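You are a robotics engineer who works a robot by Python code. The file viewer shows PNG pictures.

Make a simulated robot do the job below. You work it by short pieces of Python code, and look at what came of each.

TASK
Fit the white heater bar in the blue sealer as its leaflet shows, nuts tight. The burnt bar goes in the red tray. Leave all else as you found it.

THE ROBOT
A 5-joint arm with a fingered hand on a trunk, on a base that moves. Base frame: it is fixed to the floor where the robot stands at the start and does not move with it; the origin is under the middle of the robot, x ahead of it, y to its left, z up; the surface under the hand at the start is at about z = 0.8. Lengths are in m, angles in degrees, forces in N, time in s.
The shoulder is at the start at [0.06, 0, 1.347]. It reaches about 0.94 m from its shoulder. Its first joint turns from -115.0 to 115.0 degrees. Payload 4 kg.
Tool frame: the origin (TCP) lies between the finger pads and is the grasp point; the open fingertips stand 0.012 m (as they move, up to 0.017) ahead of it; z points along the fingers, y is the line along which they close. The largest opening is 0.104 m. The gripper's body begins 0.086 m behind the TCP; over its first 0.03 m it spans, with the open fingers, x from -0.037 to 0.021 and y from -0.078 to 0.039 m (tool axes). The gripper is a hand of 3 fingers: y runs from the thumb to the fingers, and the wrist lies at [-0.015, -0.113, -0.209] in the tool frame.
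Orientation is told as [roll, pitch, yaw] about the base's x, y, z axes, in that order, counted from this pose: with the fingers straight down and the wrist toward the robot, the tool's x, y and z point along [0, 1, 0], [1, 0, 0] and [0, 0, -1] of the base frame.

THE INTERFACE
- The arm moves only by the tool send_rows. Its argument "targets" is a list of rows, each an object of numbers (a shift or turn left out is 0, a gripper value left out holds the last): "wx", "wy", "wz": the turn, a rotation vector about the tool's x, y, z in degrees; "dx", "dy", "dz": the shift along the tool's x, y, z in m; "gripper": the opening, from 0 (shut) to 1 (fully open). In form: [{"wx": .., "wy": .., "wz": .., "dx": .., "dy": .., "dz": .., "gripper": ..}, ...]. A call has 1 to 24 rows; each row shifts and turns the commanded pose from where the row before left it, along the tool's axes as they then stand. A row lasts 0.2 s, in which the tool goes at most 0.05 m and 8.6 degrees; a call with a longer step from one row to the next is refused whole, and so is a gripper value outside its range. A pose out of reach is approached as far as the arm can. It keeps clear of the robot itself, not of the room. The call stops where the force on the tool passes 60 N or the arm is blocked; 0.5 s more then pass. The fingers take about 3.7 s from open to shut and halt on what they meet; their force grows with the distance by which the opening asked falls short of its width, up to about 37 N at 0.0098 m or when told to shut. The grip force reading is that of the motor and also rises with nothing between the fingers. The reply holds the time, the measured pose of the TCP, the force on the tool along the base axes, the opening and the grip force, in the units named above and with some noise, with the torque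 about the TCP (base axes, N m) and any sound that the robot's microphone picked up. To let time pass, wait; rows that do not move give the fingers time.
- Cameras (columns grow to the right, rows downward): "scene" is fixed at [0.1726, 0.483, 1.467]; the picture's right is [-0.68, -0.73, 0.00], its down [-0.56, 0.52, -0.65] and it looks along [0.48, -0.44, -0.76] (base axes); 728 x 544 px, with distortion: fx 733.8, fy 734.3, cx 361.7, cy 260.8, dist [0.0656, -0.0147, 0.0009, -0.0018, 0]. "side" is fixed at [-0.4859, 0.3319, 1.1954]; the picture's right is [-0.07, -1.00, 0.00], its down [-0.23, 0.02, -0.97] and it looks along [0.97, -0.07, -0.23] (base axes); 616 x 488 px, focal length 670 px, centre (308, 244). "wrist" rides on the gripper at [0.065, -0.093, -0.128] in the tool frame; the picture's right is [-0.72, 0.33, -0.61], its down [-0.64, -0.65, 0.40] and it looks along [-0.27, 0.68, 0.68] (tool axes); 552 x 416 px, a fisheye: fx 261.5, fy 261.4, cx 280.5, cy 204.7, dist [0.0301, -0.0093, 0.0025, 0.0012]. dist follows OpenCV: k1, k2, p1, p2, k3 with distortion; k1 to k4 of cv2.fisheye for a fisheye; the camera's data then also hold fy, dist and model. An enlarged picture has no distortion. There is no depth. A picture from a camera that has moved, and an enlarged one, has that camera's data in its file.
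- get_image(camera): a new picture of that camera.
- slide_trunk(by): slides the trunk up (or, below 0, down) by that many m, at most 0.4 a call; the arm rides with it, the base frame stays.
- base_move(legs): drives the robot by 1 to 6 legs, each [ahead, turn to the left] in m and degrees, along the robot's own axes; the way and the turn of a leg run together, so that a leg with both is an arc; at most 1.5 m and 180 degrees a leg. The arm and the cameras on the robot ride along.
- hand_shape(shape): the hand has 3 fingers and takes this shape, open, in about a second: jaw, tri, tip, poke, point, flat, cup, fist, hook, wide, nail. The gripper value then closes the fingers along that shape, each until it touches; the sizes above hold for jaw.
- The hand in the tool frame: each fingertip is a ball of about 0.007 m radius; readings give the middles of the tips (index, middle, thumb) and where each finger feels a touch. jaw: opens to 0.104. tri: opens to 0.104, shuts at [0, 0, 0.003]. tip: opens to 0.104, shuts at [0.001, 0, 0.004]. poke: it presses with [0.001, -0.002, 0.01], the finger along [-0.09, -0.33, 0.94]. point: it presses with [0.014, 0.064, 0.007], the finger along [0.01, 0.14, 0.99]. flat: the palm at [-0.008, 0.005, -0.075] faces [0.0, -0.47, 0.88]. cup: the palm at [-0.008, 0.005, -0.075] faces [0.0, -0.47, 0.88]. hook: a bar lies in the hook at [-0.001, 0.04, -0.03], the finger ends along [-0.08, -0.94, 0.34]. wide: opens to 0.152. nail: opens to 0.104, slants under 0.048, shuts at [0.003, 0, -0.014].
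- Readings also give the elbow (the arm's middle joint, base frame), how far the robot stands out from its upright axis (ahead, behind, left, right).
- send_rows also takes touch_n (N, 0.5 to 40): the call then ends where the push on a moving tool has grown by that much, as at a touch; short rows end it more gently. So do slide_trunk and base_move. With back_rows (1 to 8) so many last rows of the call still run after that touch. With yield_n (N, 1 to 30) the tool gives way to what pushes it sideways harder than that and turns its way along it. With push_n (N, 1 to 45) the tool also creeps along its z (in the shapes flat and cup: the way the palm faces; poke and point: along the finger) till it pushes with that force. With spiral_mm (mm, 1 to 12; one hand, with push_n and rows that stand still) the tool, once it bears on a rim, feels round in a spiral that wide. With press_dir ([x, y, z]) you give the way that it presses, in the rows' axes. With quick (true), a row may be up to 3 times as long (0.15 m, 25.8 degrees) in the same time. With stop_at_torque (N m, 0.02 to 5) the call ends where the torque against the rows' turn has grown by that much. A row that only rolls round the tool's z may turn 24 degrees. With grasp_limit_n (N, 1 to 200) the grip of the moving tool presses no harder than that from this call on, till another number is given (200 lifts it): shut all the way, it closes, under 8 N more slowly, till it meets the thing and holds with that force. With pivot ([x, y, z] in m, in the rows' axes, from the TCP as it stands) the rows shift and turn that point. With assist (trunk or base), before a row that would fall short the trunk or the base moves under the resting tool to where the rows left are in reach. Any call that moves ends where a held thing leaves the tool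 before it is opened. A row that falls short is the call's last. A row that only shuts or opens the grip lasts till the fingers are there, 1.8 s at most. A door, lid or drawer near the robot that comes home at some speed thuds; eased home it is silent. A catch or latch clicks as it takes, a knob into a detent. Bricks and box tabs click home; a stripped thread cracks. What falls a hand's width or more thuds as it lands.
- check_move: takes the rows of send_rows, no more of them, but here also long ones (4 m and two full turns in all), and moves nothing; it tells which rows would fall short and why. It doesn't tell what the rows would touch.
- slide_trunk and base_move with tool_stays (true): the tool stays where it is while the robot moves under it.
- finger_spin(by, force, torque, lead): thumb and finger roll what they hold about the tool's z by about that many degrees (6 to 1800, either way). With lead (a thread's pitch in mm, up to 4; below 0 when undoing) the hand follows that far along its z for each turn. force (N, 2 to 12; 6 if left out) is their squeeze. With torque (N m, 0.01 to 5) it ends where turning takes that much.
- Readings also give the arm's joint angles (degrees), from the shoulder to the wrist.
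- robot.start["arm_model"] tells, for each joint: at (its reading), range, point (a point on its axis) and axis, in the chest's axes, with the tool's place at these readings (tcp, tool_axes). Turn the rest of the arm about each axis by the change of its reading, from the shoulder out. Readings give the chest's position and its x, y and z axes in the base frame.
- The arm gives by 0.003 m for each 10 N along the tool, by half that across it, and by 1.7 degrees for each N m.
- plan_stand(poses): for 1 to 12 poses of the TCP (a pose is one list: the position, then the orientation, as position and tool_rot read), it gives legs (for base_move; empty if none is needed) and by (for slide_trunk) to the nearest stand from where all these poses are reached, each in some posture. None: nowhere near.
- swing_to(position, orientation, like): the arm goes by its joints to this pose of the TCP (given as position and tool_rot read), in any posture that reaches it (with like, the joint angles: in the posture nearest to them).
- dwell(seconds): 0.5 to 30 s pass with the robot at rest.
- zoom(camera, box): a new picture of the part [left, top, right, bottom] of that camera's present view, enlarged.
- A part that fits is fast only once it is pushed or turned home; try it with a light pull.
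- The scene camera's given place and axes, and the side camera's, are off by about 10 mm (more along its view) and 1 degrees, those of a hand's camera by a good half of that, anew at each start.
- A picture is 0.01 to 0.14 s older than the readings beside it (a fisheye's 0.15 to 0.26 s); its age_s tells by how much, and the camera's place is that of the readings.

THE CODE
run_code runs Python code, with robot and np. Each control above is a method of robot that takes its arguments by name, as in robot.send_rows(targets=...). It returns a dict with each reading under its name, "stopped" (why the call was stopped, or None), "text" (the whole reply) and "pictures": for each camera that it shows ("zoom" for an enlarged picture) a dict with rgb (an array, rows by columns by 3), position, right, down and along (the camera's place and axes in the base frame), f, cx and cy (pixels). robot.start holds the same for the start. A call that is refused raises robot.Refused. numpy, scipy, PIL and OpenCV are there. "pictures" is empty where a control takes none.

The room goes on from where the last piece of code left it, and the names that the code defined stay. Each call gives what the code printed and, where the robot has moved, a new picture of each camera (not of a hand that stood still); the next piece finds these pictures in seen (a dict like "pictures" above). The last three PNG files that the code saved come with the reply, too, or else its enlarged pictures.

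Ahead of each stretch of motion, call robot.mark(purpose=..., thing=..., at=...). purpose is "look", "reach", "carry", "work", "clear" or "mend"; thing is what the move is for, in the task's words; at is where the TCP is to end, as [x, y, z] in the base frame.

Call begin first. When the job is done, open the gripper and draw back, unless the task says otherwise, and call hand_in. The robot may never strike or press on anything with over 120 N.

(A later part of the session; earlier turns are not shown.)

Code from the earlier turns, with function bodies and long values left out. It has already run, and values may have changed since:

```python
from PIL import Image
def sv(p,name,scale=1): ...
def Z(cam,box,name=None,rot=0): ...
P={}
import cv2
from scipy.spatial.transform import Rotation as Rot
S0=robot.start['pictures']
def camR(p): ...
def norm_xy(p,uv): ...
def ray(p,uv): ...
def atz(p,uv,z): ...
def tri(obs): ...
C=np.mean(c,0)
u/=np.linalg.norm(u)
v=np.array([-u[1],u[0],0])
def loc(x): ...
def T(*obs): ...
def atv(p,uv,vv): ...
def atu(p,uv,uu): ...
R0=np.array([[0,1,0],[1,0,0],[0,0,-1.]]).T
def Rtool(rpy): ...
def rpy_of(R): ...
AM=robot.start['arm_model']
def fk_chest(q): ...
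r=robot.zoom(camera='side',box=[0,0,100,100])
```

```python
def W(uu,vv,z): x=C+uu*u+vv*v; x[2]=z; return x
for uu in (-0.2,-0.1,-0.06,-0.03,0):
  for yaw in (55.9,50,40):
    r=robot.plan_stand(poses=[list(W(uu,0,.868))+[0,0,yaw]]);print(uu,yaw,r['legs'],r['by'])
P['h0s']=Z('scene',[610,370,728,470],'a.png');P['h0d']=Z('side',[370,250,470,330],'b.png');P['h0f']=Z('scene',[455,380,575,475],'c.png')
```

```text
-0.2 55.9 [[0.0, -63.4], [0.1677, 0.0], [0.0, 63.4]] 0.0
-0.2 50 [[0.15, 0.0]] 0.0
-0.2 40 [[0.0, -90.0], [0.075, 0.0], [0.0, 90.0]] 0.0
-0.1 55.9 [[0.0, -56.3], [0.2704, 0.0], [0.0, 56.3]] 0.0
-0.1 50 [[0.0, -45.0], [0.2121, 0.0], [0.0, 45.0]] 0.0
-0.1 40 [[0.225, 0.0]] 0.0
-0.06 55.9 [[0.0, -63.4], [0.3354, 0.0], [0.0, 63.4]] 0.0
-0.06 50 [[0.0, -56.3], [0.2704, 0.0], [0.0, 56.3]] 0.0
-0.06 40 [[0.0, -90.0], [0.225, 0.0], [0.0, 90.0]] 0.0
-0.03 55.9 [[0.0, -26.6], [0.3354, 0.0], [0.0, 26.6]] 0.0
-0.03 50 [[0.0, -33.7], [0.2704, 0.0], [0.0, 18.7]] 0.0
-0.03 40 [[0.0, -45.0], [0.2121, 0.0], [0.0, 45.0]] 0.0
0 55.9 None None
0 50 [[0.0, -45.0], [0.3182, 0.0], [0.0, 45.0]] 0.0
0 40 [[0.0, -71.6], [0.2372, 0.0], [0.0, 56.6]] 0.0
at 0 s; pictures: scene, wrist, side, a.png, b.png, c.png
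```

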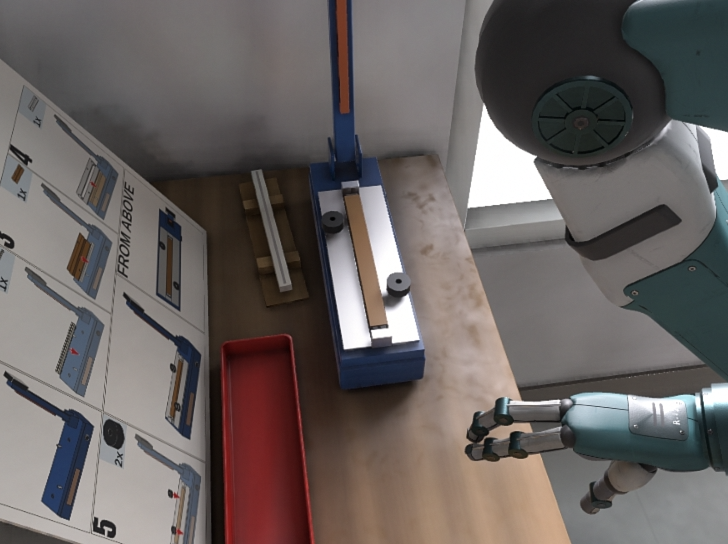

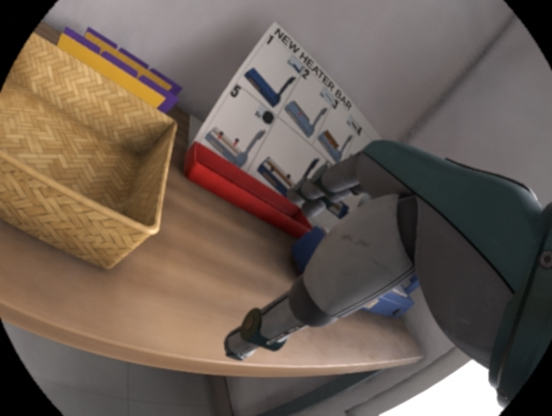

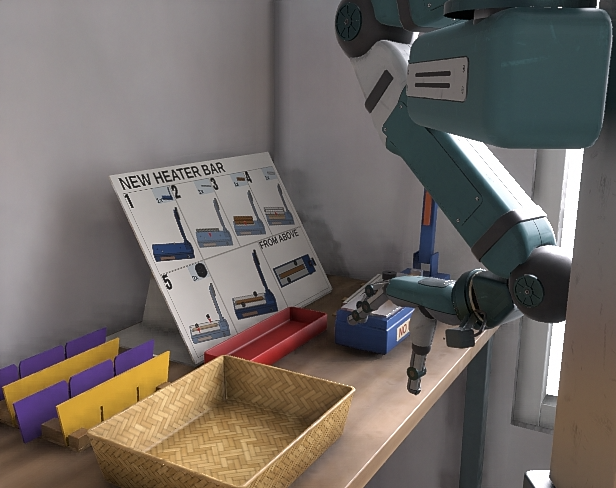

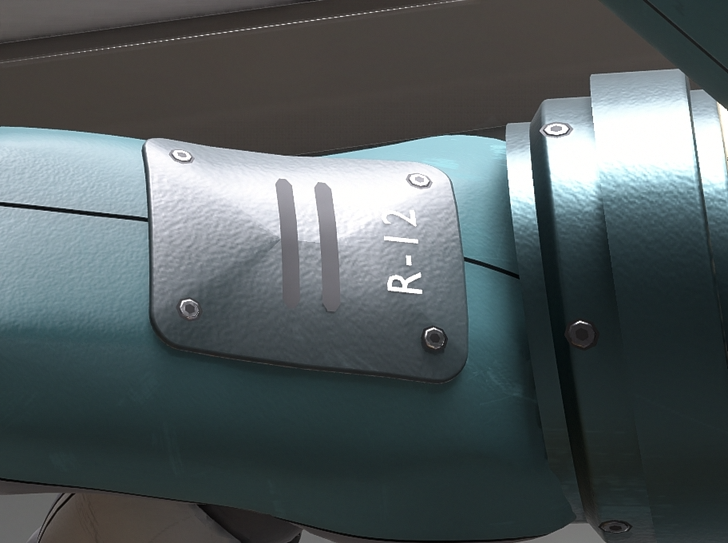

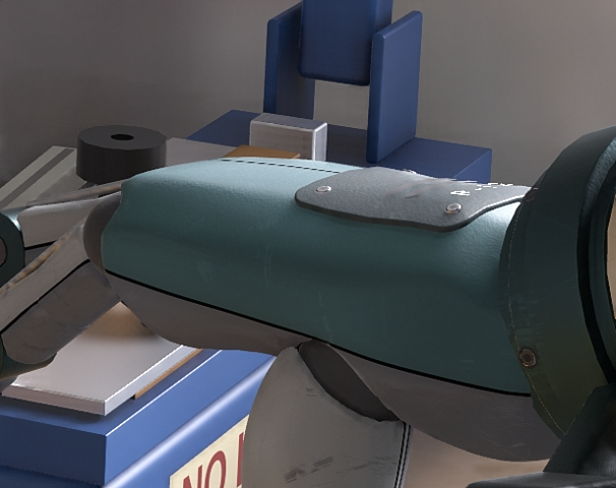

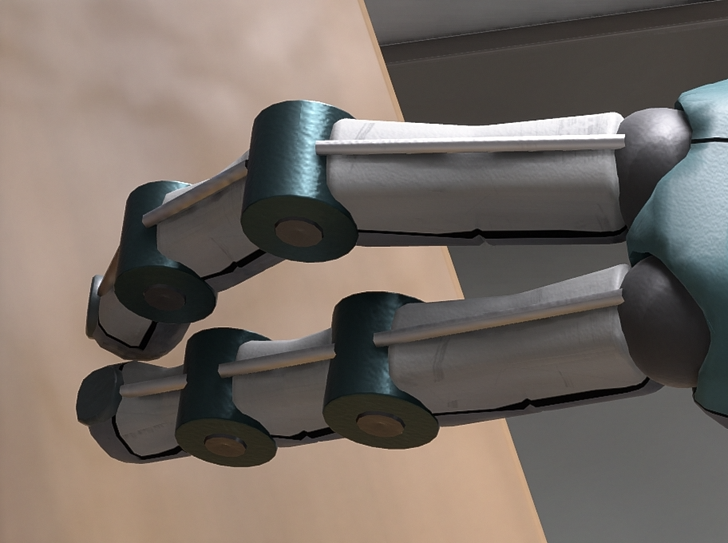

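```python
LOG=[]
def show(r,full=False):
    global last
    last=r;LOG.append({k:x for k,x in r.items() if k!='pictures'})
    if full: print(r['text'])
    else: print('t',r['time_s'],'stop',r['stopped'],'loc',loc(np.array(r['position'])),'rot',r['tool_rot'],'F',r['contact_force'],'T',r['torque'],'open',r['opening'],'gf',r['grasp_force'])
    return r
nutA=W(-0.0499,-0.028,0.8773);nutB=W(0.0499,0.028,0.8773)
robot.mark(purpose='reach',thing='near nut',at=[float(x) for x in nutA])
r=show(robot.base_move(legs=[[0,-64]]),True)
```

```text
time_s: 3.4
position: [0.2906, -0.1635, 0.8783]
tool_rot: [3.1, -28.4, -28.7]
contact_force: [-0.2, 0.1, -0.2]
torque: [-0.01, -0.03, 0.02]
opening: 0.1035
grasp_force: 0.0
shape: jaw
fingertips: [[0.0067, 0.058, 0.0027], [-0.0111, 0.0589, 0.0039], [0.0002, -0.0587, 0.0018]]
joint angles: [-36.4, 97.5, 0.0, 132.3, 0.0, -115.1, 3.0]
elbow: [0.3281, -0.198, 1.2661]
trunk travel left (down, up): [-0.86, 0.13]
robot x, y, heading: [0.0034, -0.0001, -62.5]
stands out: [0.411, 0.286, 0.326, 0.326]
chest position: [0.0004, -0.001, 1.348]
chest axes: [[0.4618, -0.887, -0.0001], [0.887, 0.4618, -0.0001], [0.0001, 0.0, 1.0]]
at 3 s; pictures: scene, wrist, side
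```

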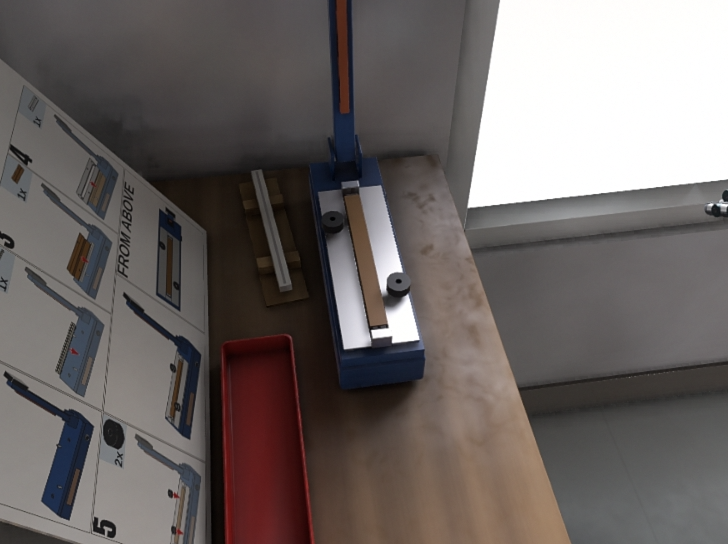

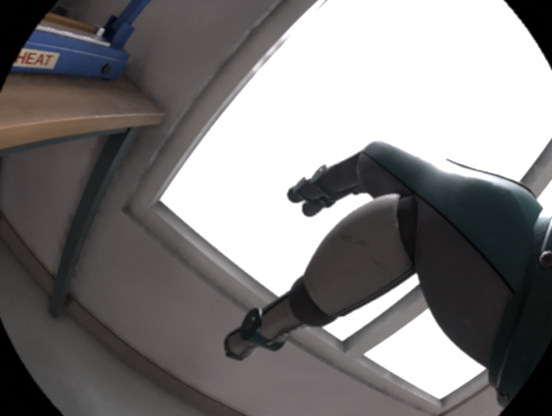

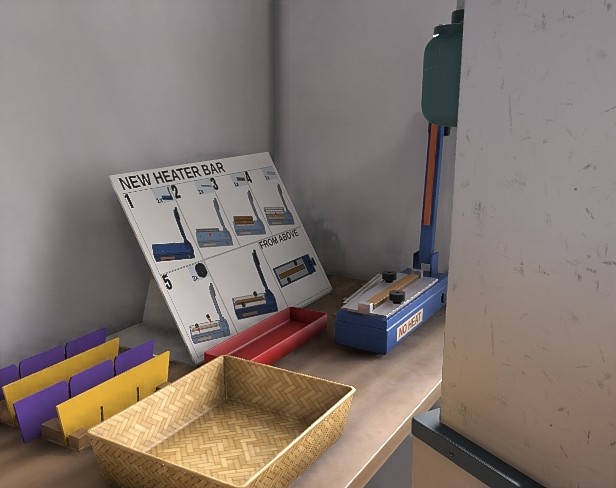

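```python
P['d2']=Z('side',[332,255,434,336],'a.png');P['d3']=Z('side',[330,270,450,365],'b.png');P['wr1']=Z('wrist',[0,0,170,130],'c.png');P['wr1full']=seen['wrist']
P['s4']=Z('scene',[310,210,430,300]);P['s5']=Z('scene',[210,160,330,250]);P['s6']=Z('scene',[220,225,340,315])
print('floor',[loc(atz(seen['scene'],q,0)) for q in [(531,416),(727,387)]])
```

```text
floor [array([ 0.2242, -0.4126,  0.    ]), array([ 0.2317, -0.8726,  0.    ])]
at 3 s; pictures: a.png, b.png, c.png
```

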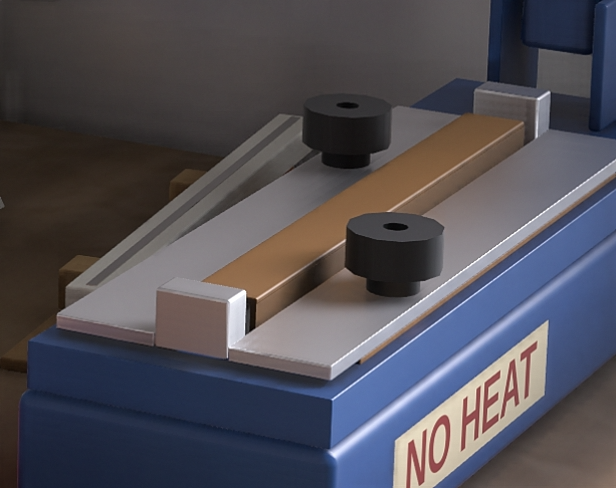

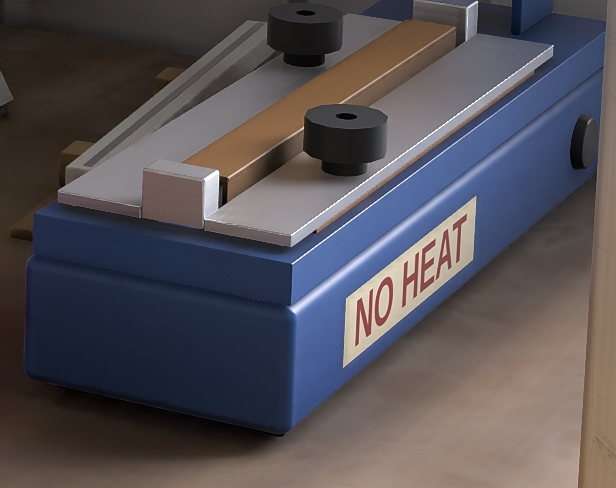

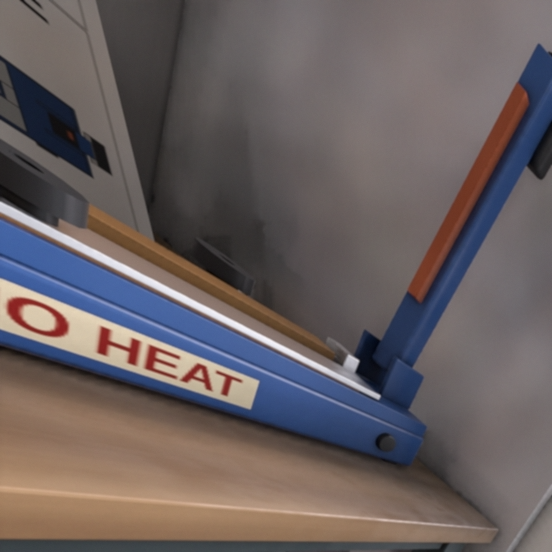

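```python
print('nutA',T(('s2',(464.5,115)),('d2',(395.5,227))));print('nutB',T(('s1',(214,318.5)),('d2',(347,105))))
print('frame nR',T(('s2',(578,433)),('d2',(331,366))),'nL',T(('s2',(169,486)),('d2',(57,316))),'fR',T(('s1',(478,138)),('d3',(553,45))),'fL',T(('s1',(136,173)),('d2',(396,106))))
print('frame nR bot',T(('s2',(577,445)),('d2',(331,380))))
print('ridge nR',T(('s2',(406,349)),('d2',(257,298))),'fR',T(('s1',(362,188)),('d2',(525,122))),'fL',T(('s1',(279,196)),('d2',(464,113))))
print('tab n',T(('s2',(429,412)),('d2',(228,300))),T(('s2',(322,425)),('d2',(157,288))))
print('deck nR',T(('s2',(606,485)),('d2',(332,400))),'nL',T(('s2',(157,541)),('d2',(29,340))))
print('white far',T(('s3',(300,37)),('d2',(281,113))),'near',T(('s3',(394,430)),('d2',(66,286))))
def tooloc(x,r): return Rtool(r['tool_rot']).T@(x-np.array(r['position']))
for a,b in [((189,308),(323,189)),((434,338),(452,209)),((614,528),(528,357))]:
    x,e=tri([(P['h0s'],a),(P['h0d'],b)]);print('screw',tooloc(x,robot.start),e)
def proj(p,x):
    c=camR(p).T@(np.array(x)-np.array(p['position']))
    K=np.array([[p['f'],0,p['cx']],[0,p.get('fy',p['f']),p['cy']],[0,0,1.]])
    if p.get('dist') is None: return (K@(c/c[2]))[:2]
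    if 'fish' in str(p.get('model')): return cv2.fisheye.projectPoints(c.reshape(1,1,3),np.zeros(3),np.zeros(3),K,np.array(p['dist'],float))[0].ravel()
    return cv2.projectPoints(c.reshape(1,1,3),np.zeros(3),np.zeros(3),K,np.array(p['dist'],float))[0].ravel()
def tips(r): return [np.array(r['position'])+Rtool(r['tool_rot'])@np.array(t) for t in r['fingertips']]
def overlay(p,pts,name,rad=0.007):
    im=np.ascontiguousarray(p['rgb']).copy()
    for x in pts:
        q=proj(p,x);d=(x-p['position'])@p['along']
        cv2.circle(im,(int(round(q[0])),int(round(q[1]))),max(1,int(p['f']*rad/d)),(0,255,0),1,cv2.LINE_AA)
    Image.fromarray(im).save(name)
overlay(P['w4'],tips(robot.start),'a.png');overlay(P['d1'],tips(robot.start),'b.png');overlay(P['w2'],tips(robot.start),'c.png')
```

```text
nutA (array([-0.0484, -0.0287,  0.8762]), [0.0007, 0.0007])
nutB (array([0.0511, 0.0279, 0.8763]), [0.0004, 0.0004])
frame nR (array([-0.1123, -0.0388,  0.8596]), [0.0011, 0.0011]) nL (array([-0.1121,  0.037 ,  0.8593]), [0.0012, 0.0012]) fR (array([ 0.1132, -0.0379,  0.8591]), [0.0001, 0.0001]) fL (array([0.1134, 0.038 , 0.8593]), [0.0001, 0.0001])
frame nR bot (array([-0.1124, -0.0389,  0.856 ]), [0.0012, 0.0012])
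ridge nR (array([-0.0936, -0.01  ,  0.8666]), [0.0013, 0.0013]) fR (array([ 0.0952, -0.0095,  0.8657]), [0.0003, 0.0003]) fL (array([0.0947, 0.0089, 0.8661]), [0.0001, 0.0001])
tab n (array([-0.1118, -0.0106,  0.8717]), [0.001, 0.001]) (array([-0.1116,  0.009 ,  0.8715]), [0.001, 0.001])
deck nR (array([-0.1207, -0.0428,  0.8541]), [0.0012, 0.0012]) nL (array([-0.1206,  0.0405,  0.8548]), [0.0012, 0.0012])
white far (array([0.2031, 0.1159, 0.8232]), [0.0002, 0.0002]) near (array([0.0067, 0.0953, 0.8231]), [0.001, 0.001])
screw [ 0.011  -0.0046 -0.1129] [0.0011, 0.0011]
screw [ 0.0115 -0.03   -0.1306] [0.0009, 0.0009]
screw [ 0.0236 -0.0635 -0.1279] [0.0013, 0.0013]
at 3 s; pictures: a.png, b.png, c.png
```

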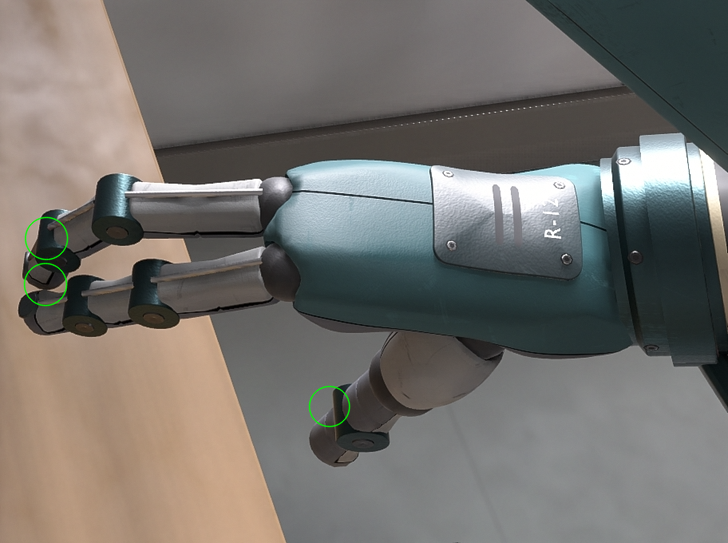

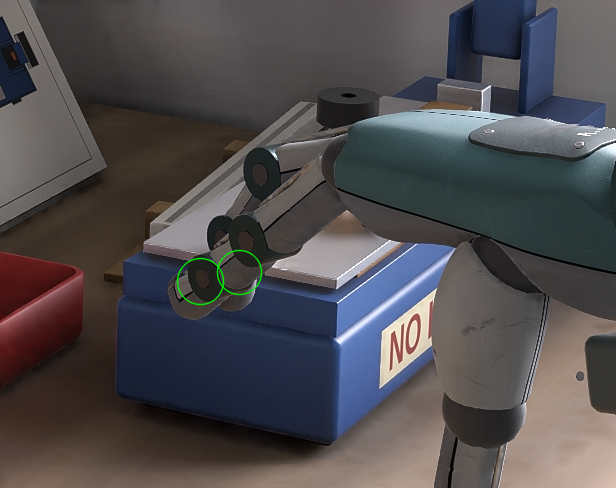

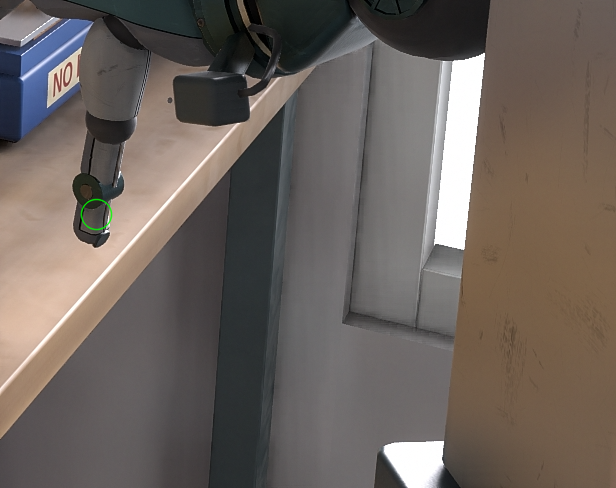

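```python
def shoulder(r):
    h=np.radians(r['robot x, y, heading'][2]);return np.array(r['chest position'][:2])+0.06*np.array([np.cos(h),np.sin(h)])
SH=shoulder(last)
def yaw_for(p):
    d=np.array(p[:2])-SH;return np.degrees(np.arctan2(d[1],d[0])-np.arcsin(0.0152/np.linalg.norm(d)))
b=np.radians(-62.5+95.5);p=np.r_[SH+0.49*np.array([np.cos(b),np.sin(b)]),0.95]
print(loc(p),yaw_for(p))
r=show(robot.swing_to(position=[float(x) for x in p],orientation=[0,0,float(yaw_for(p))]),True)
```

```text
[-0.147   0.0086  0.95  ] 31.22237636465682
time_s: 5.7
position: [0.4386, 0.2118, 0.9505]
tool_rot: [-0.1, 0.2, 31.4]
contact_force: [0.4, 0.1, -0.1]
torque: [-0.01, 0.02, 0.01]
opening: 0.1039
grasp_force: 0.2
shape: jaw
fingertips: [[0.0067, 0.058, 0.0027], [-0.0111, 0.0589, 0.0039], [0.0002, -0.0587, 0.0018]]
joint angles: [-93.6, 55.6, 0.0, 118.2, 0.0, -30.5, -0.3]
elbow: [0.2837, 0.1024, 1.509]
trunk travel left (down, up): [-0.86, 0.13]
robot x, y, heading: [0.0034, -0.0001, -62.5]
stands out: [0.286, 0.286, 0.565, 0.326]
chest position: [0.0006, -0.001, 1.348]
chest axes: [[0.4622, -0.8868, -0.0002], [0.8868, 0.4622, -0.0003], [0.0003, 0.0, 1.0]]
at 6 s; pictures: scene, wrist, side
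```

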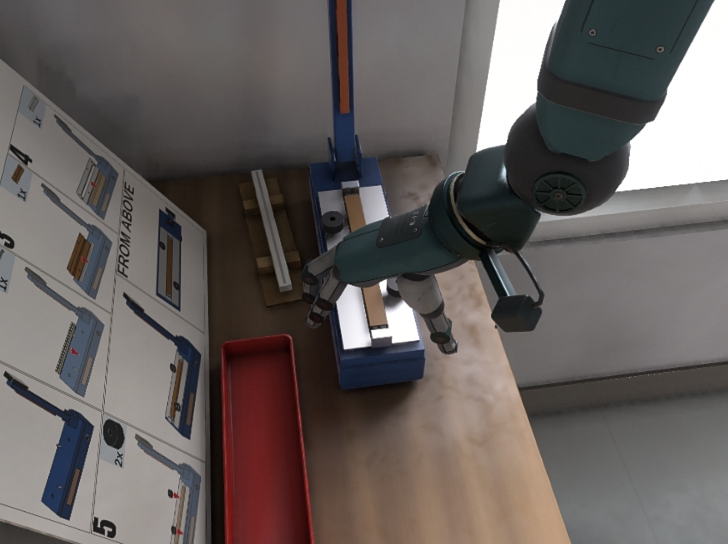

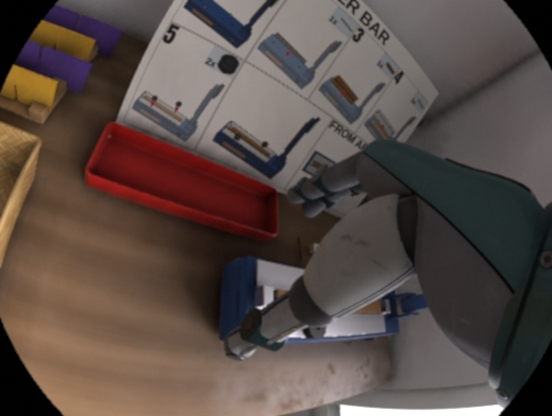

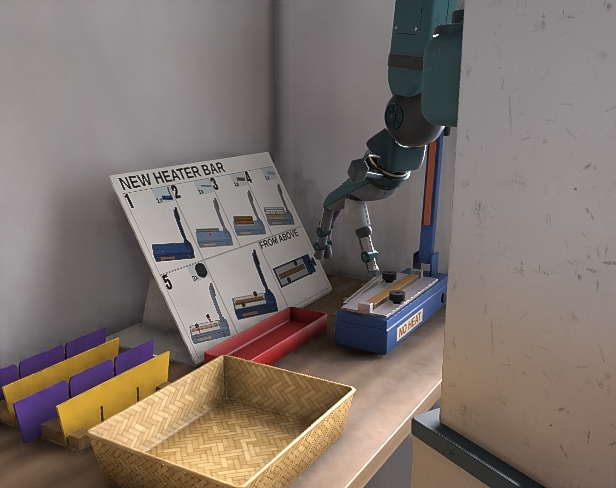

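```python
r1=last
def zat(cam,x,half=60,name=None):
    q=proj(S0[cam],x);asp=544/728 if cam=='scene' else 488/616
    Wd,Hd=(728,544) if cam=='scene' else (616,488)
    cx=min(max(q[0],half),Wd-half);cy=min(max(q[1],half*asp),Hd-half*asp)
    return Z(cam,[int(cx-half),int(cy-half*asp),int(cx+half),int(cy+half*asp)],name)
P['h1s']=Z('scene',[290,205,490,365],'a.png');P['h1d']=Z('side',[300,150,420,285],'b.png');P['h1w']=Z('wrist',[60,110,330,380],'c.png');P['wr2full']=seen['wrist']
```

```text
at 6 s; pictures: a.png, b.png, c.png
```

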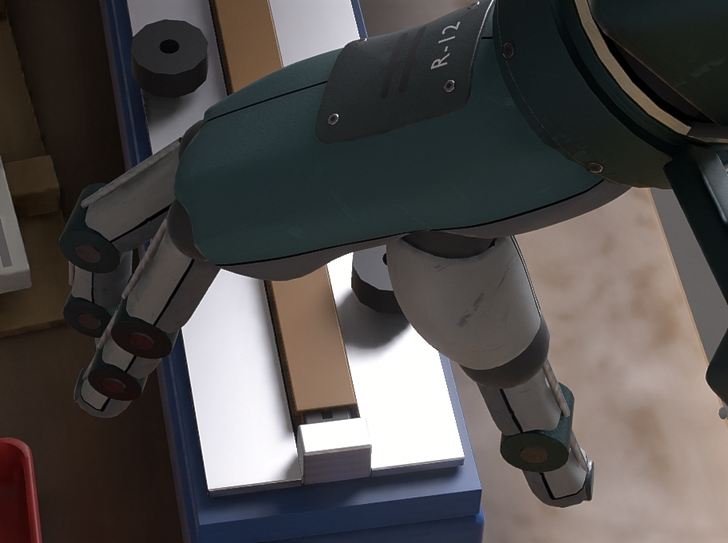

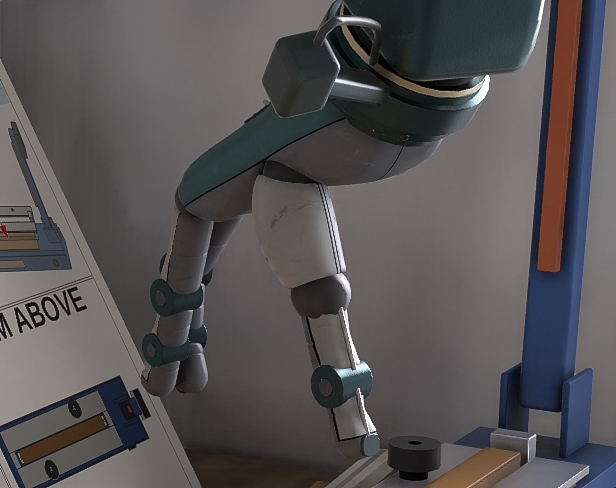

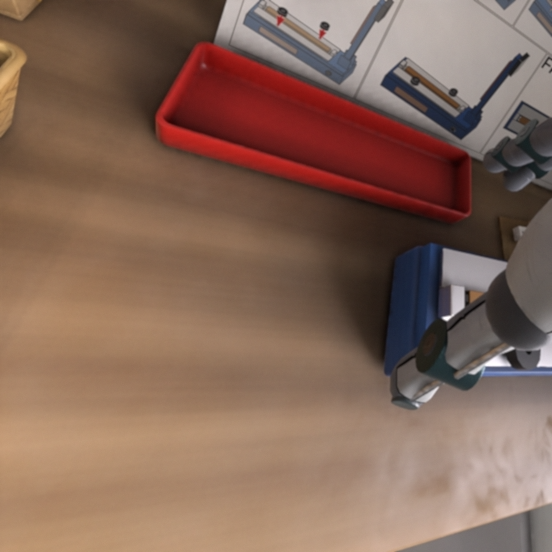

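```python
from scipy.optimize import least_squares
def camname(p):
    if np.allclose(p['position'],S0['scene']['position'],atol=1e-3): return 'scene'
    if np.allclose(p['position'],S0['side']['position'],atol=1e-3): return 'side'
    return 'wrist'
CAL={'scene':np.zeros(6),'side':np.zeros(6)}
def cal(p,c=None):
    if isinstance(p,str): p=P[p]
    if p.get('cal'): return p
    n=camname(p)
    if n=='wrist': return p
    x=(c or CAL)[n];R=Rot.from_rotvec(x[3:]).as_matrix()
    q=dict(p);q['position']=p['position']+x[:3];q['cal']=True
    for k in('right','down','along'): q[k]=R@p[k]
    return q
r0=robot.start
known=[('h0f',(128,412),r0,0),('h0f',(138,312),r0,1),('w4',(333,442),r0,2),('d1',(190,296),r0,0),('d1',(233,289),r0,1),('w2',(90,228),r0,2),
 ('h1s',(101,392),r1,0),('h1s',(558,477),r1,2),('h1d',(160,378),r1,0),('h1d',(191,376),r1,1),('h1d',(355,440),r1,2)]
handf={'sc1':[('h0s',(189,308),r0),('h0d',(323,189),r0),('h1s',(333,119),r1)],'sc2':[('h0s',(434,338),r0),('h0d',(452,209),r0),('h1s',(450,86),r1)],
 'sc3':[('h0s',(614,528),r0),('h0d',(528,357),r0),('h1s',(595,168),r1)],'sc4':[('h0s',(581,334),r0),('h1s',(508,49),r1)],
 'ij1':[('h0f',(380,426),r0),('d1',(246,242),r0),('h1s',(140,341),r1),('h1d',(159,298),r1)],
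 'ij2':[('h0f',(225,446),r0),('d1',(201,279),r0),('h1s',(113,385),r1),('h1d',(151,350),r1)],
 'tj':[('w4',(362,443),r0),('w2',(86,192),r0),('h1s',(534,455),r1),('h1d',(325,387),r1)]}
stat={'nutA':[('s2',(464.5,115)),('d2',(395.5,227))],'nutB':[('s1',(214,318.5)),('d2',(347,105))],
 'fnR':[('s2',(578,433)),('d2',(331,366))],'fnL':[('s2',(169,486)),('d2',(57,316))],'ffR':[('s1',(478,138)),('d3',(553,45))],'ffL':[('s1',(136,173)),('d2',(396,106))],
 'stand':[('s3',(351,497)),('d3',(10,233))],'or':[('w5',(284,306)),('w3',(279,200))],'win':[('w1',(189,350)),('w2',(422,269))]}
def BA(extra=None):
    global CAL,ST,HF
    hk=list(handf);sk=list(stat)
    x0=np.r_[np.zeros(12),np.concatenate([tooloc(atz(P[handf[k][0][0]],handf[k][0][1],handf[k][0][2]['position'][2]+.05),handf[k][0][2]) for k in hk]),np.concatenate([tri([(P[a],b) for a,b in stat[k]])[0] for k in sk])]
    def e(pc,uv,X,s):
        d=(X-pc['position'])@pc['along'];return (proj(pc,X)-uv)*d/pc['f']/s
    def f(x):
        c={'scene':x[:6],'side':x[6:12]};pc={}
        def G(k):
            if k not in pc: pc[k]=cal(k,c)
            return pc[k]
        H=dict(zip(hk,x[12:12+3*len(hk)].reshape(-1,3)));S=dict(zip(sk,x[12+3*len(hk):].reshape(-1,3)))
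        o=[x[:3]/.01,x[3:6]/.015,x[6:9]/.01,x[9:12]/.015]
        for k,uv,r,i in known: o.append(e(G(k),uv,tips(r)[i],.001))
        for n in hk:
            for k,uv,r in handf[n]: o.append(e(G(k),uv,np.array(r['position'])+Rtool(r['tool_rot'])@H[n],.0007))
        for n in sk:
            for k,uv in stat[n]: o.append(e(G(k),uv,S[n],.0003 if n not in('win','stand','or') else .001))
        o.append(np.array([S['fnR'][2]-S['ffR'][2],S['fnL'][2]-S['ffL'][2],S['fnR'][2]-S['fnL'][2],S['ffR'][2]-S['ffL'][2],S['nutA'][2]-S['nutB'][2]])/.0002)
        if extra: o.append(extra(S))
        return np.concatenate(o)
    s=least_squares(f,x0,loss='soft_l1',x_scale=.01);x=s.x
    CAL={'scene':x[:6],'side':x[6:12]};HF=dict(zip(hk,x[12:12+3*len(hk)].reshape(-1,3)));ST=dict(zip(sk,x[12+3*len(hk):].reshape(-1,3)))
    print('rms',np.sqrt(np.mean(s.fun**2)),'max',abs(s.fun).max(),CAL)
    for k in ST: print(k,loc(ST[k]))
    return s
s=BA();print(np.round(s.fun,1))
print('floor',[loc(atz(cal(seen['scene']),q,0)) for q in [(531,416),(727,387)]])
```

```text
rms 0.33436521117062407 max 1.0383054551815627 {'scene': array([ 0.0045, -0.0091, -0.0047, -0.0031, -0.0036,  0.0045]), 'side': array([ 0.0056,  0.0014,  0.0029, -0.006 ,  0.0001, -0.0037])}
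nutA [-0.0424 -0.0301  0.8808]
nutB [0.0565 0.026  0.8808]
fnR [-0.1054 -0.0402  0.8639]
fnL [-0.106   0.035   0.8638]
ffR [ 0.1191 -0.0394  0.8638]
ffL [0.1189 0.036  0.8639]
stand [0.0058 0.1098 0.8031]
or [0.1507 0.0029 0.9499]
win [ 0.2731 -0.207   0.6004]
[ 0.5 -0.9 -0.5 -0.2 -0.2  0.3  0.6  0.1  0.3 -0.4  0.  -0.2  0.6  1.
 -0.4 -0.  -0.3 -0.8  0.3  0.6 -0.7 -0.   0.4 -0.7  1.   0.1  0.2 -0.9
 -0.9  0.9 -0.1  0.2  0.2 -0.4 -0.1  0.2 -0.   0.1  0.  -0.2 -0.1  0.2
  0.2 -0.1 -0.1 -0.   0.1 -0.1 -0.2  0.2 -0.  -0.1  0.1 -0.1 -0.   0.1
 -0.2  0.1 -0.3  0.   0.1  0.1  0.5 -0.4 -0.4  0.2  0.4 -0.   0.1  0.1
 -0.1 -0.2 -0.2  0.4  0.1 -0.  -0.1 -0.2  0.1 -0.1  0.2 -0.1 -0.2 -0.2
  0.1 -0.2 -0.2  0.4  0.1 -0.3 -0.2  0.5  0.1  0.1 -0.  -0.3  0.3 -0.2
 -0.3 -0.1 -0.6  0.5  0.7 -0.  -0.1  0.1  0.1 -0.  -0.1  0.1  0.1 -0.1
 -0.1  0.1  0.1 -0.1  0.1 -0.1  0.1 -0.1 -0.1]
floor [array([ 0.2418, -0.4149,  0.    ]), array([ 0.2516, -0.8747,  0.    ])]
at 6 s; pictures: none, as the robot has not moved
```

```python
def setframe():
    global C,u,v,YU
    C=np.mean([ST[k] for k in('fnR','fnL','ffR','ffL')],0)
    u=ST['ffR']-ST['fnR']+ST['ffL']-ST['fnL'];u[2]=0;u/=np.linalg.norm(u);v=np.array([-u[1],u[0],0]);YU=np.degrees(np.arctan2(u[1],u[0]))
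    print(C,u,YU)
setframe()
def T(*obs):
    x,e=tri([(cal(k),q) for k,q in obs]); return loc(x),e
b0=loc(np.r_[last['chest position']]);h=np.radians(-62.5-YU);print(b0,np.degrees(h))
Rr=0.3;a=0.135
e=b0[:2]+a*np.array([np.cos(h),np.sin(h)])+np.array([-Rr*np.sin(h),-Rr*(1-np.cos(h))]);print(e)
legs=[[a,0],[float(-Rr*h),float(-np.degrees(h))],[float(-0.075-e[0]),0]];print(legs)
r=show(robot.base_move(legs=legs),True)
print(loc(np.array(r['chest position'])),r['robot x, y, heading'][2]-YU)
```

```text
[0.5602 0.1176 0.8638] [ 0.8303 -0.5573  0.    ] -33.8695377962105
[-0.3985 -0.4104  1.348 ] -28.630462203789502
[-0.1363 -0.5117]
[[0.135, 0], [0.14990874954717556, 28.630462203789502], [0.061287185480937326, 0]]
time_s: 9.3
position: [0.4948, 0.1355, 0.9499]
tool_rot: [0.0, 0.1, 60.5]
contact_force: [0.8, 0.0, -1.2]
torque: [0.0, -0.03, 0.0]
opening: 0.1039
grasp_force: 0.1
shape: jaw
fingertips: [[0.0067, 0.058, 0.0027], [-0.0111, 0.0589, 0.0039], [0.0002, -0.0587, 0.0018]]
joint angles: [-93.6, 55.7, 0.0, 118.1, 0.0, -30.7, -0.2]
elbow: [0.4128, -0.0349, 1.5089]
trunk travel left (down, up): [-0.86, 0.13]
robot x, y, heading: [0.2156, -0.2653, -33.5]
stands out: [0.286, 0.286, 0.565, 0.326]
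chest position: [0.2164, -0.2647, 1.3474]
chest axes: [[0.8361, -0.5486, -0.0011], [0.5486, 0.8361, -0.0003], [0.001, -0.0004, 1.0]]
[-0.0724 -0.509   1.3474] 0.3695377962105013
at 9 s; pictures: scene, wrist, side
```

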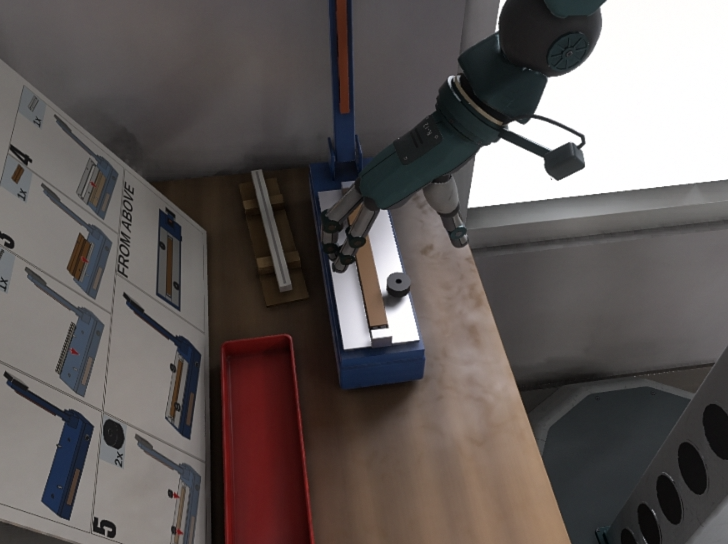

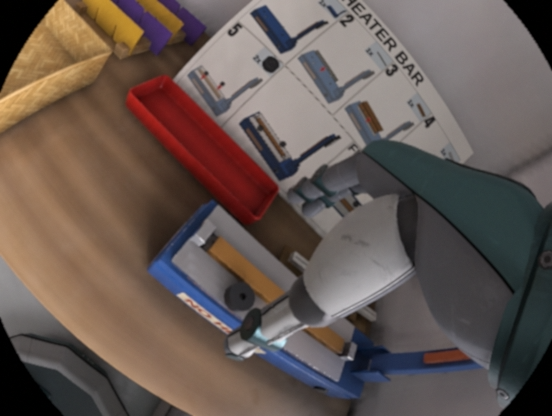

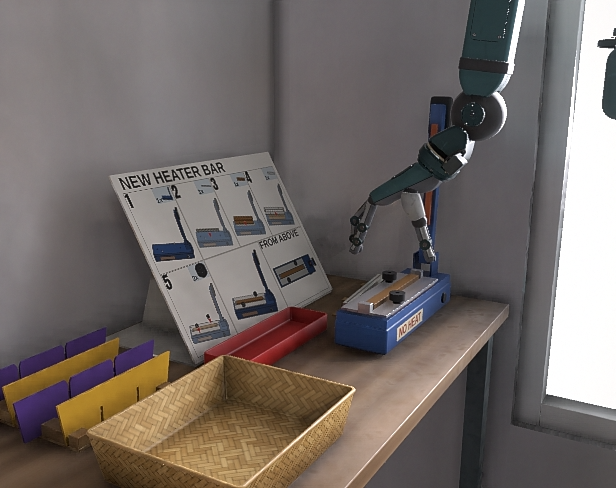

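```python
r2=last
P['h2s']=Z('scene',[310,120,500,285]);P['h2d']=Z('side',[340,185,445,275])
def hpts(r): return [np.array(r['position'])+Rtool(r['tool_rot'])@x for x in HF.values()]
def ov(p,name,balls=(),pts=(),lines=()):
    p=cal(p);im=np.ascontiguousarray(p['rgb']).copy()
    I=lambda q:(int(round(q[0]*16)),int(round(q[1]*16)))
    for x in balls:
        d=(x-p['position'])@p['along'];cv2.circle(im,I(proj(p,x)),int(16*p['f']*.007/d),(0,255,0),1,cv2.LINE_AA,4)
    for x in pts: cv2.circle(im,I(proj(p,x)),32,(255,0,255),-1,cv2.LINE_AA,4)
    for a,b in lines: cv2.line(im,I(proj(p,a)),I(proj(p,b)),(0,255,255),1,cv2.LINE_AA,4)
    Image.fromarray(im).save(name)
ov('h2s','a.png',tips(r2),hpts(r2));ov('h2d','b.png',tips(r2),hpts(r2))
r=show(robot.hand_shape(shape='tip'),True)
ov(Z('side',[340,185,445,275]),'c.png',tips(r))
```

```text
time_s: 10.2
position: [0.493, 0.1355, 0.9495]
tool_rot: [-0.1, 0.1, 60.7]
contact_force: [-0.3, 0.4, -0.6]
torque: [0.05, -0.02, -0.01]
opening: 0.0978
grasp_force: 0.0
shape: tip
fingertips: [[-0.0005, 0.0579, 0.002], [-0.0099, -0.0026, -0.0461], [0.0002, -0.0587, 0.0018]]
joint angles: [-93.6, 55.7, 0.0, 118.1, 0.0, -30.7, -0.2]
elbow: [0.4132, -0.0336, 1.5088]
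trunk travel left (down, up): [-0.86, 0.13]
robot x, y, heading: [0.2155, -0.2653, -33.4]
stands out: [0.286, 0.286, 0.555, 0.326]
chest position: [0.2149, -0.2645, 1.3473]
chest axes: [[0.8366, -0.5478, 0.0], [0.5478, 0.8366, -0.0003], [0.0002, 0.0002, 1.0]]
at 11 s; pictures: scene, wrist, side, a.png, b.png, c.png
```

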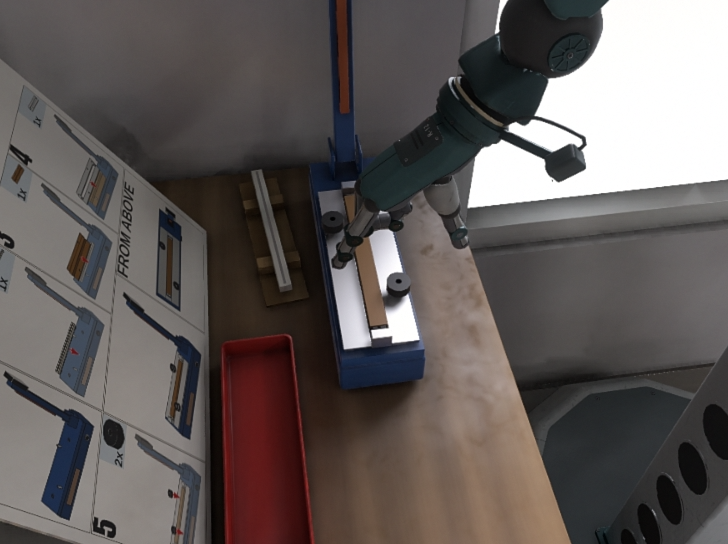

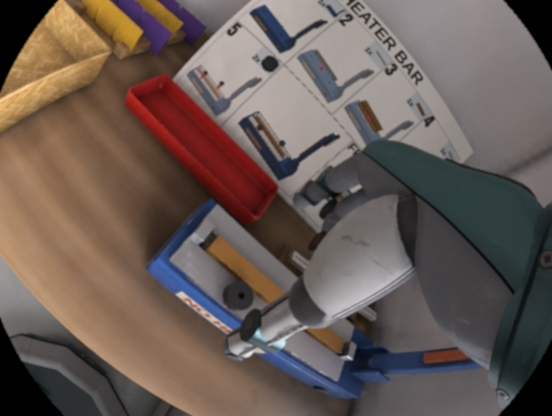

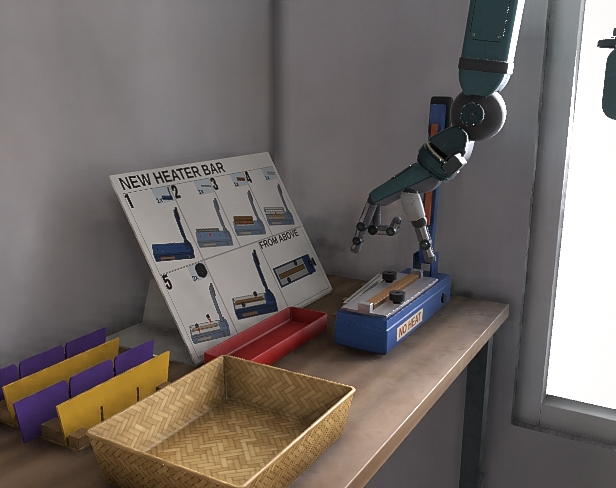

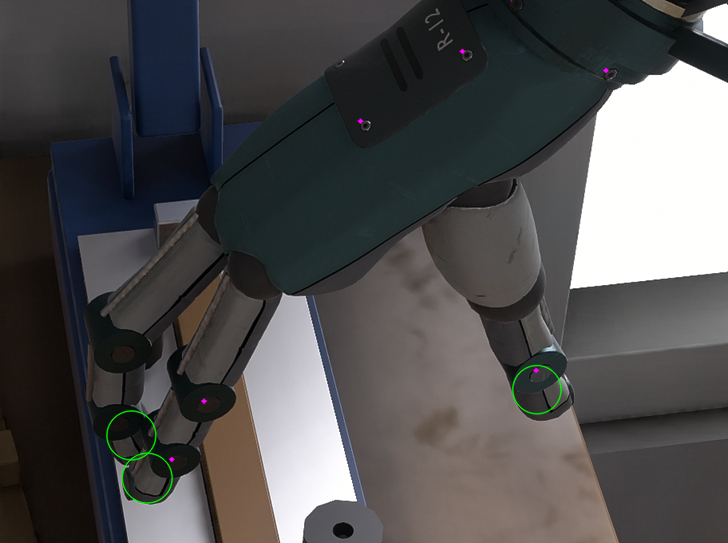

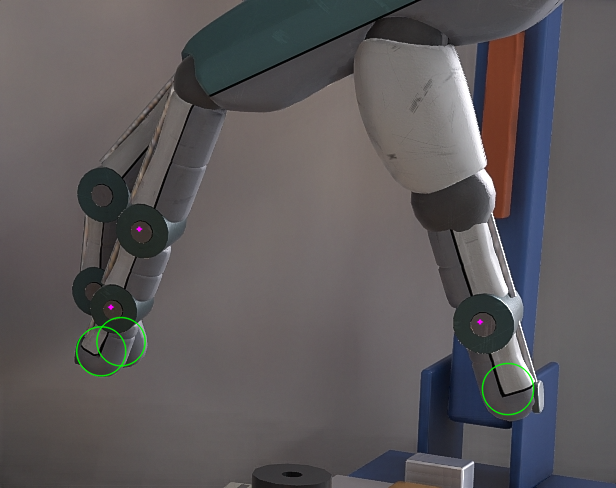

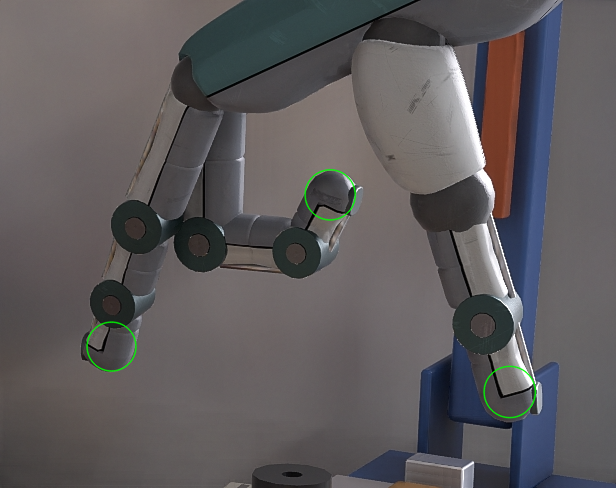

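```python
from scipy.spatial.transform import Slerp
def sh_from(r):
    q=r['joint angles'];h=np.degrees(np.arctan2(r['chest axes'][0][1],r['chest axes'][0][0]))
    return np.array(r['chest position'][:2])+0.06*np.array([np.cos(np.radians(h)),np.sin(np.radians(h))])
SH=(sh_from(LOG[-1])*2+sh_from(LOG[-2]))/3;print(loc(np.r_[SH,0]))
AX=np.array([0,0.6019,0.7986])
def Rfor(p,q7=0.,pitch=0.):
    # orientation the 5-joint arm can take at p: wrist roll q7, lean pitch
    Rl=Rot.from_euler('y',pitch,degrees=True).as_matrix()@R0@Rot.from_rotvec(AX*np.radians(q7)).as_matrix()
    off=-(Rl@np.array([-0.015,-0.113,-0.209]))[1]
    off=-(Rl@AXP)[1]
    d=np.array(p[:2])-SH;a=np.arctan2(d[1],d[0])-np.arcsin(off/np.linalg.norm(d))
    return Rot.from_euler('z',a).as_matrix()@Rl
AXP=np.array(AM['tool_axes'])@(np.array(AM['point'][6])-np.array(AM['tcp']));print(AXP)
def sync(r=None):
    global CMD
    r=r or last;CMD=(np.array(r['position']),Rtool(r['tool_rot']))
sync()
Q7=0.
def mkrows(poses,grips=None):
    p,R=CMD;rows=[]
    for i,(p2,R2) in enumerate(poses):
        d=R.T@(p2-p);w=Rot.from_matrix(R.T@R2).as_rotvec(degrees=True)
        row=dict(zip(('dx','dy','dz','wx','wy','wz'),[round(float(x),6) for x in np.r_[d,w]]))
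        if grips is not None and grips[i] is not None: row['gripper']=float(grips[i])
        rows.append(row);p,R=p2,R2
    return rows
def run(poses,grips=None,full=False,**kw):
    global CMD
    r=show(robot.send_rows(targets=mkrows(poses,grips),**kw),full)
    if r['stopped'] or any(k in kw for k in('push_n','yield_n')): sync(r)
    else:
        CMD=poses[-1];e=np.array(r['position'])-CMD[0]
        print('   err mm',np.round(1000*np.array([e@u,e@v,e[2]]),1),'deg',np.round(np.array(r['tool_rot'])-rpy_of(CMD[1]),2))
    if not full:
        ex={k:x for k,x in r.items() if k not in robot.start and k not in('pictures','text')}
        print('   tips',r['fingertips'],ex)
    return r
def line(p0,p1,n,ease=True):
    t=np.linspace(0,1,n+1)[1:]
    if ease: t=t*t*(3-2*t)
    return [p0+(p1-p0)*s for s in t]
def go(p,n,g=None,q7=None,ease=True,**kw):
    global Q7
    q1=Q7 if q7 is None else q7
    pts=line(CMD[0],np.array(p),n,ease);qs=np.linspace(Q7,q1,n+1)[1:];Q7=q1
    return run([(x,Rfor(x,q)) for x,q in zip(pts,qs)],[g]+[None]*(n-1),**kw)
def mark(purpose,thing,at): robot.mark(purpose=purpose,thing=thing,at=[round(float(x),4) for x in at])
nutA=ST['nutA'].copy();nutB=ST['nutB'].copy()
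UP=np.array([0,0,1.])
mark('reach','near nut',nutA)
r=go(nutA+0.022*UP,12,g=0.37)
def look(x=None,half=60,**kw):
    x=np.array(last['position']) if x is None else x
    a=zat('scene',x,half);b=zat('side',x,half*52/60)
    ov(a,'a.png',**kw);ov(b,'b.png',**kw);return a,b
a,b=look(balls=tips(r))
```

```text
[-0.0133 -0.5088  0.    ]
[-0.0151 -0.0714 -0.1533]
t 14.4 stop None loc [-0.049  -0.0263  0.9039] rot [0.0, -0.1, 58.6] F [-0.2, 0.0, 0.2] T [-0.01, -0.02, 0.02] open 0.0368 gf 0.1
   err mm [0.1 1.5 1.1] deg [ 0.  -0.1 -0. ]
   tips [[0.0, 0.0257, 0.0038], [-0.0089, -0.0031, -0.0475], [-0.0005, -0.0272, 0.0033]] {"joints allow a turn about the tool's z of": [0.0, 0.0]}
at 14 s; pictures: scene, wrist, side, a.png, b.png
```

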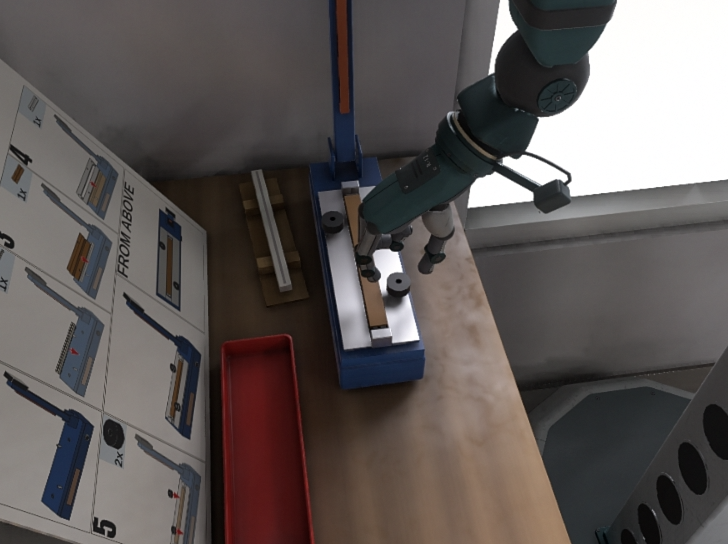

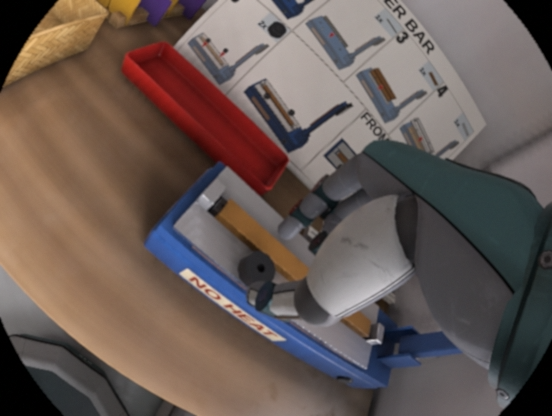

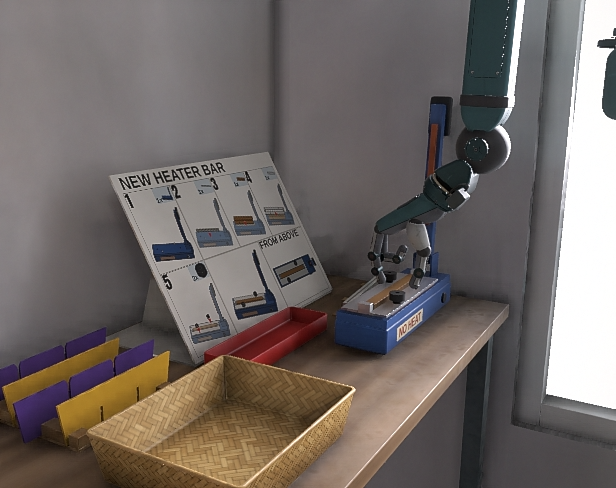

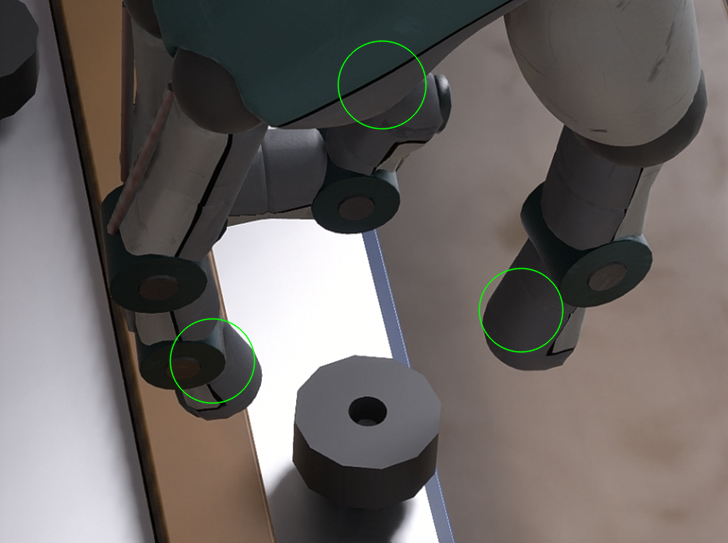

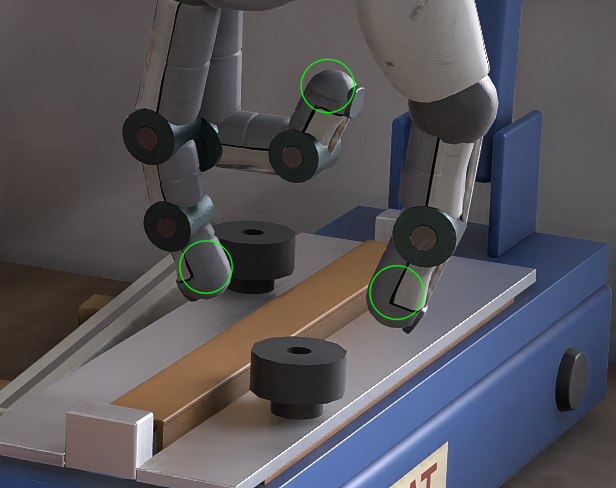

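```python
r3=last;P['h3s']=a;P['h3d']=b
ti=T((a,(220,377)),(b,(204,273)));tt=T((a,(527,329)),(b,(393,302)))
print(ti,tt,'mid',(ti[0]+tt[0])/2,'nut',loc(nutA),'cmd',loc(CMD[0]),[loc(x) for x in tips(last)])
x=np.array(last['position'])+Rtool(last['tool_rot'])@HF['sc2']
P['h3p']=zat('scene',x,60);ov('h3p','a.png',pts=hpts(last))
P['h3w']=Z('wrist',[210,200,330,320],'b.png');print(loc(atz(P['h3w'],(276,276),nutA[2])),proj(P['h3w'],nutA),[proj(P['h3w'],t) for t in tips(last)])
```

```text
(array([-0.0532, -0.0015,  0.8993]), [0.0, 0.0]) (array([-0.0505, -0.0539,  0.8989]), [0.0002, 0.0002]) mid [-0.0519 -0.0277  0.8991] nut [-0.0491 -0.0278  0.8808] cmd [-0.0491 -0.0278  0.9028] [array([-0.0502, -0.0006,  0.9001]), array([-0.04  , -0.0291,  0.9514]), array([-0.0474, -0.0535,  0.9006])]
[-0.0429 -0.0219  0.8808] [235.1703 281.0593] [array([360.1958, 124.1315]), array([603.8939, 194.4003]), array([247.3542, 400.5563])]
at 14 s; pictures: a.png, b.png
```

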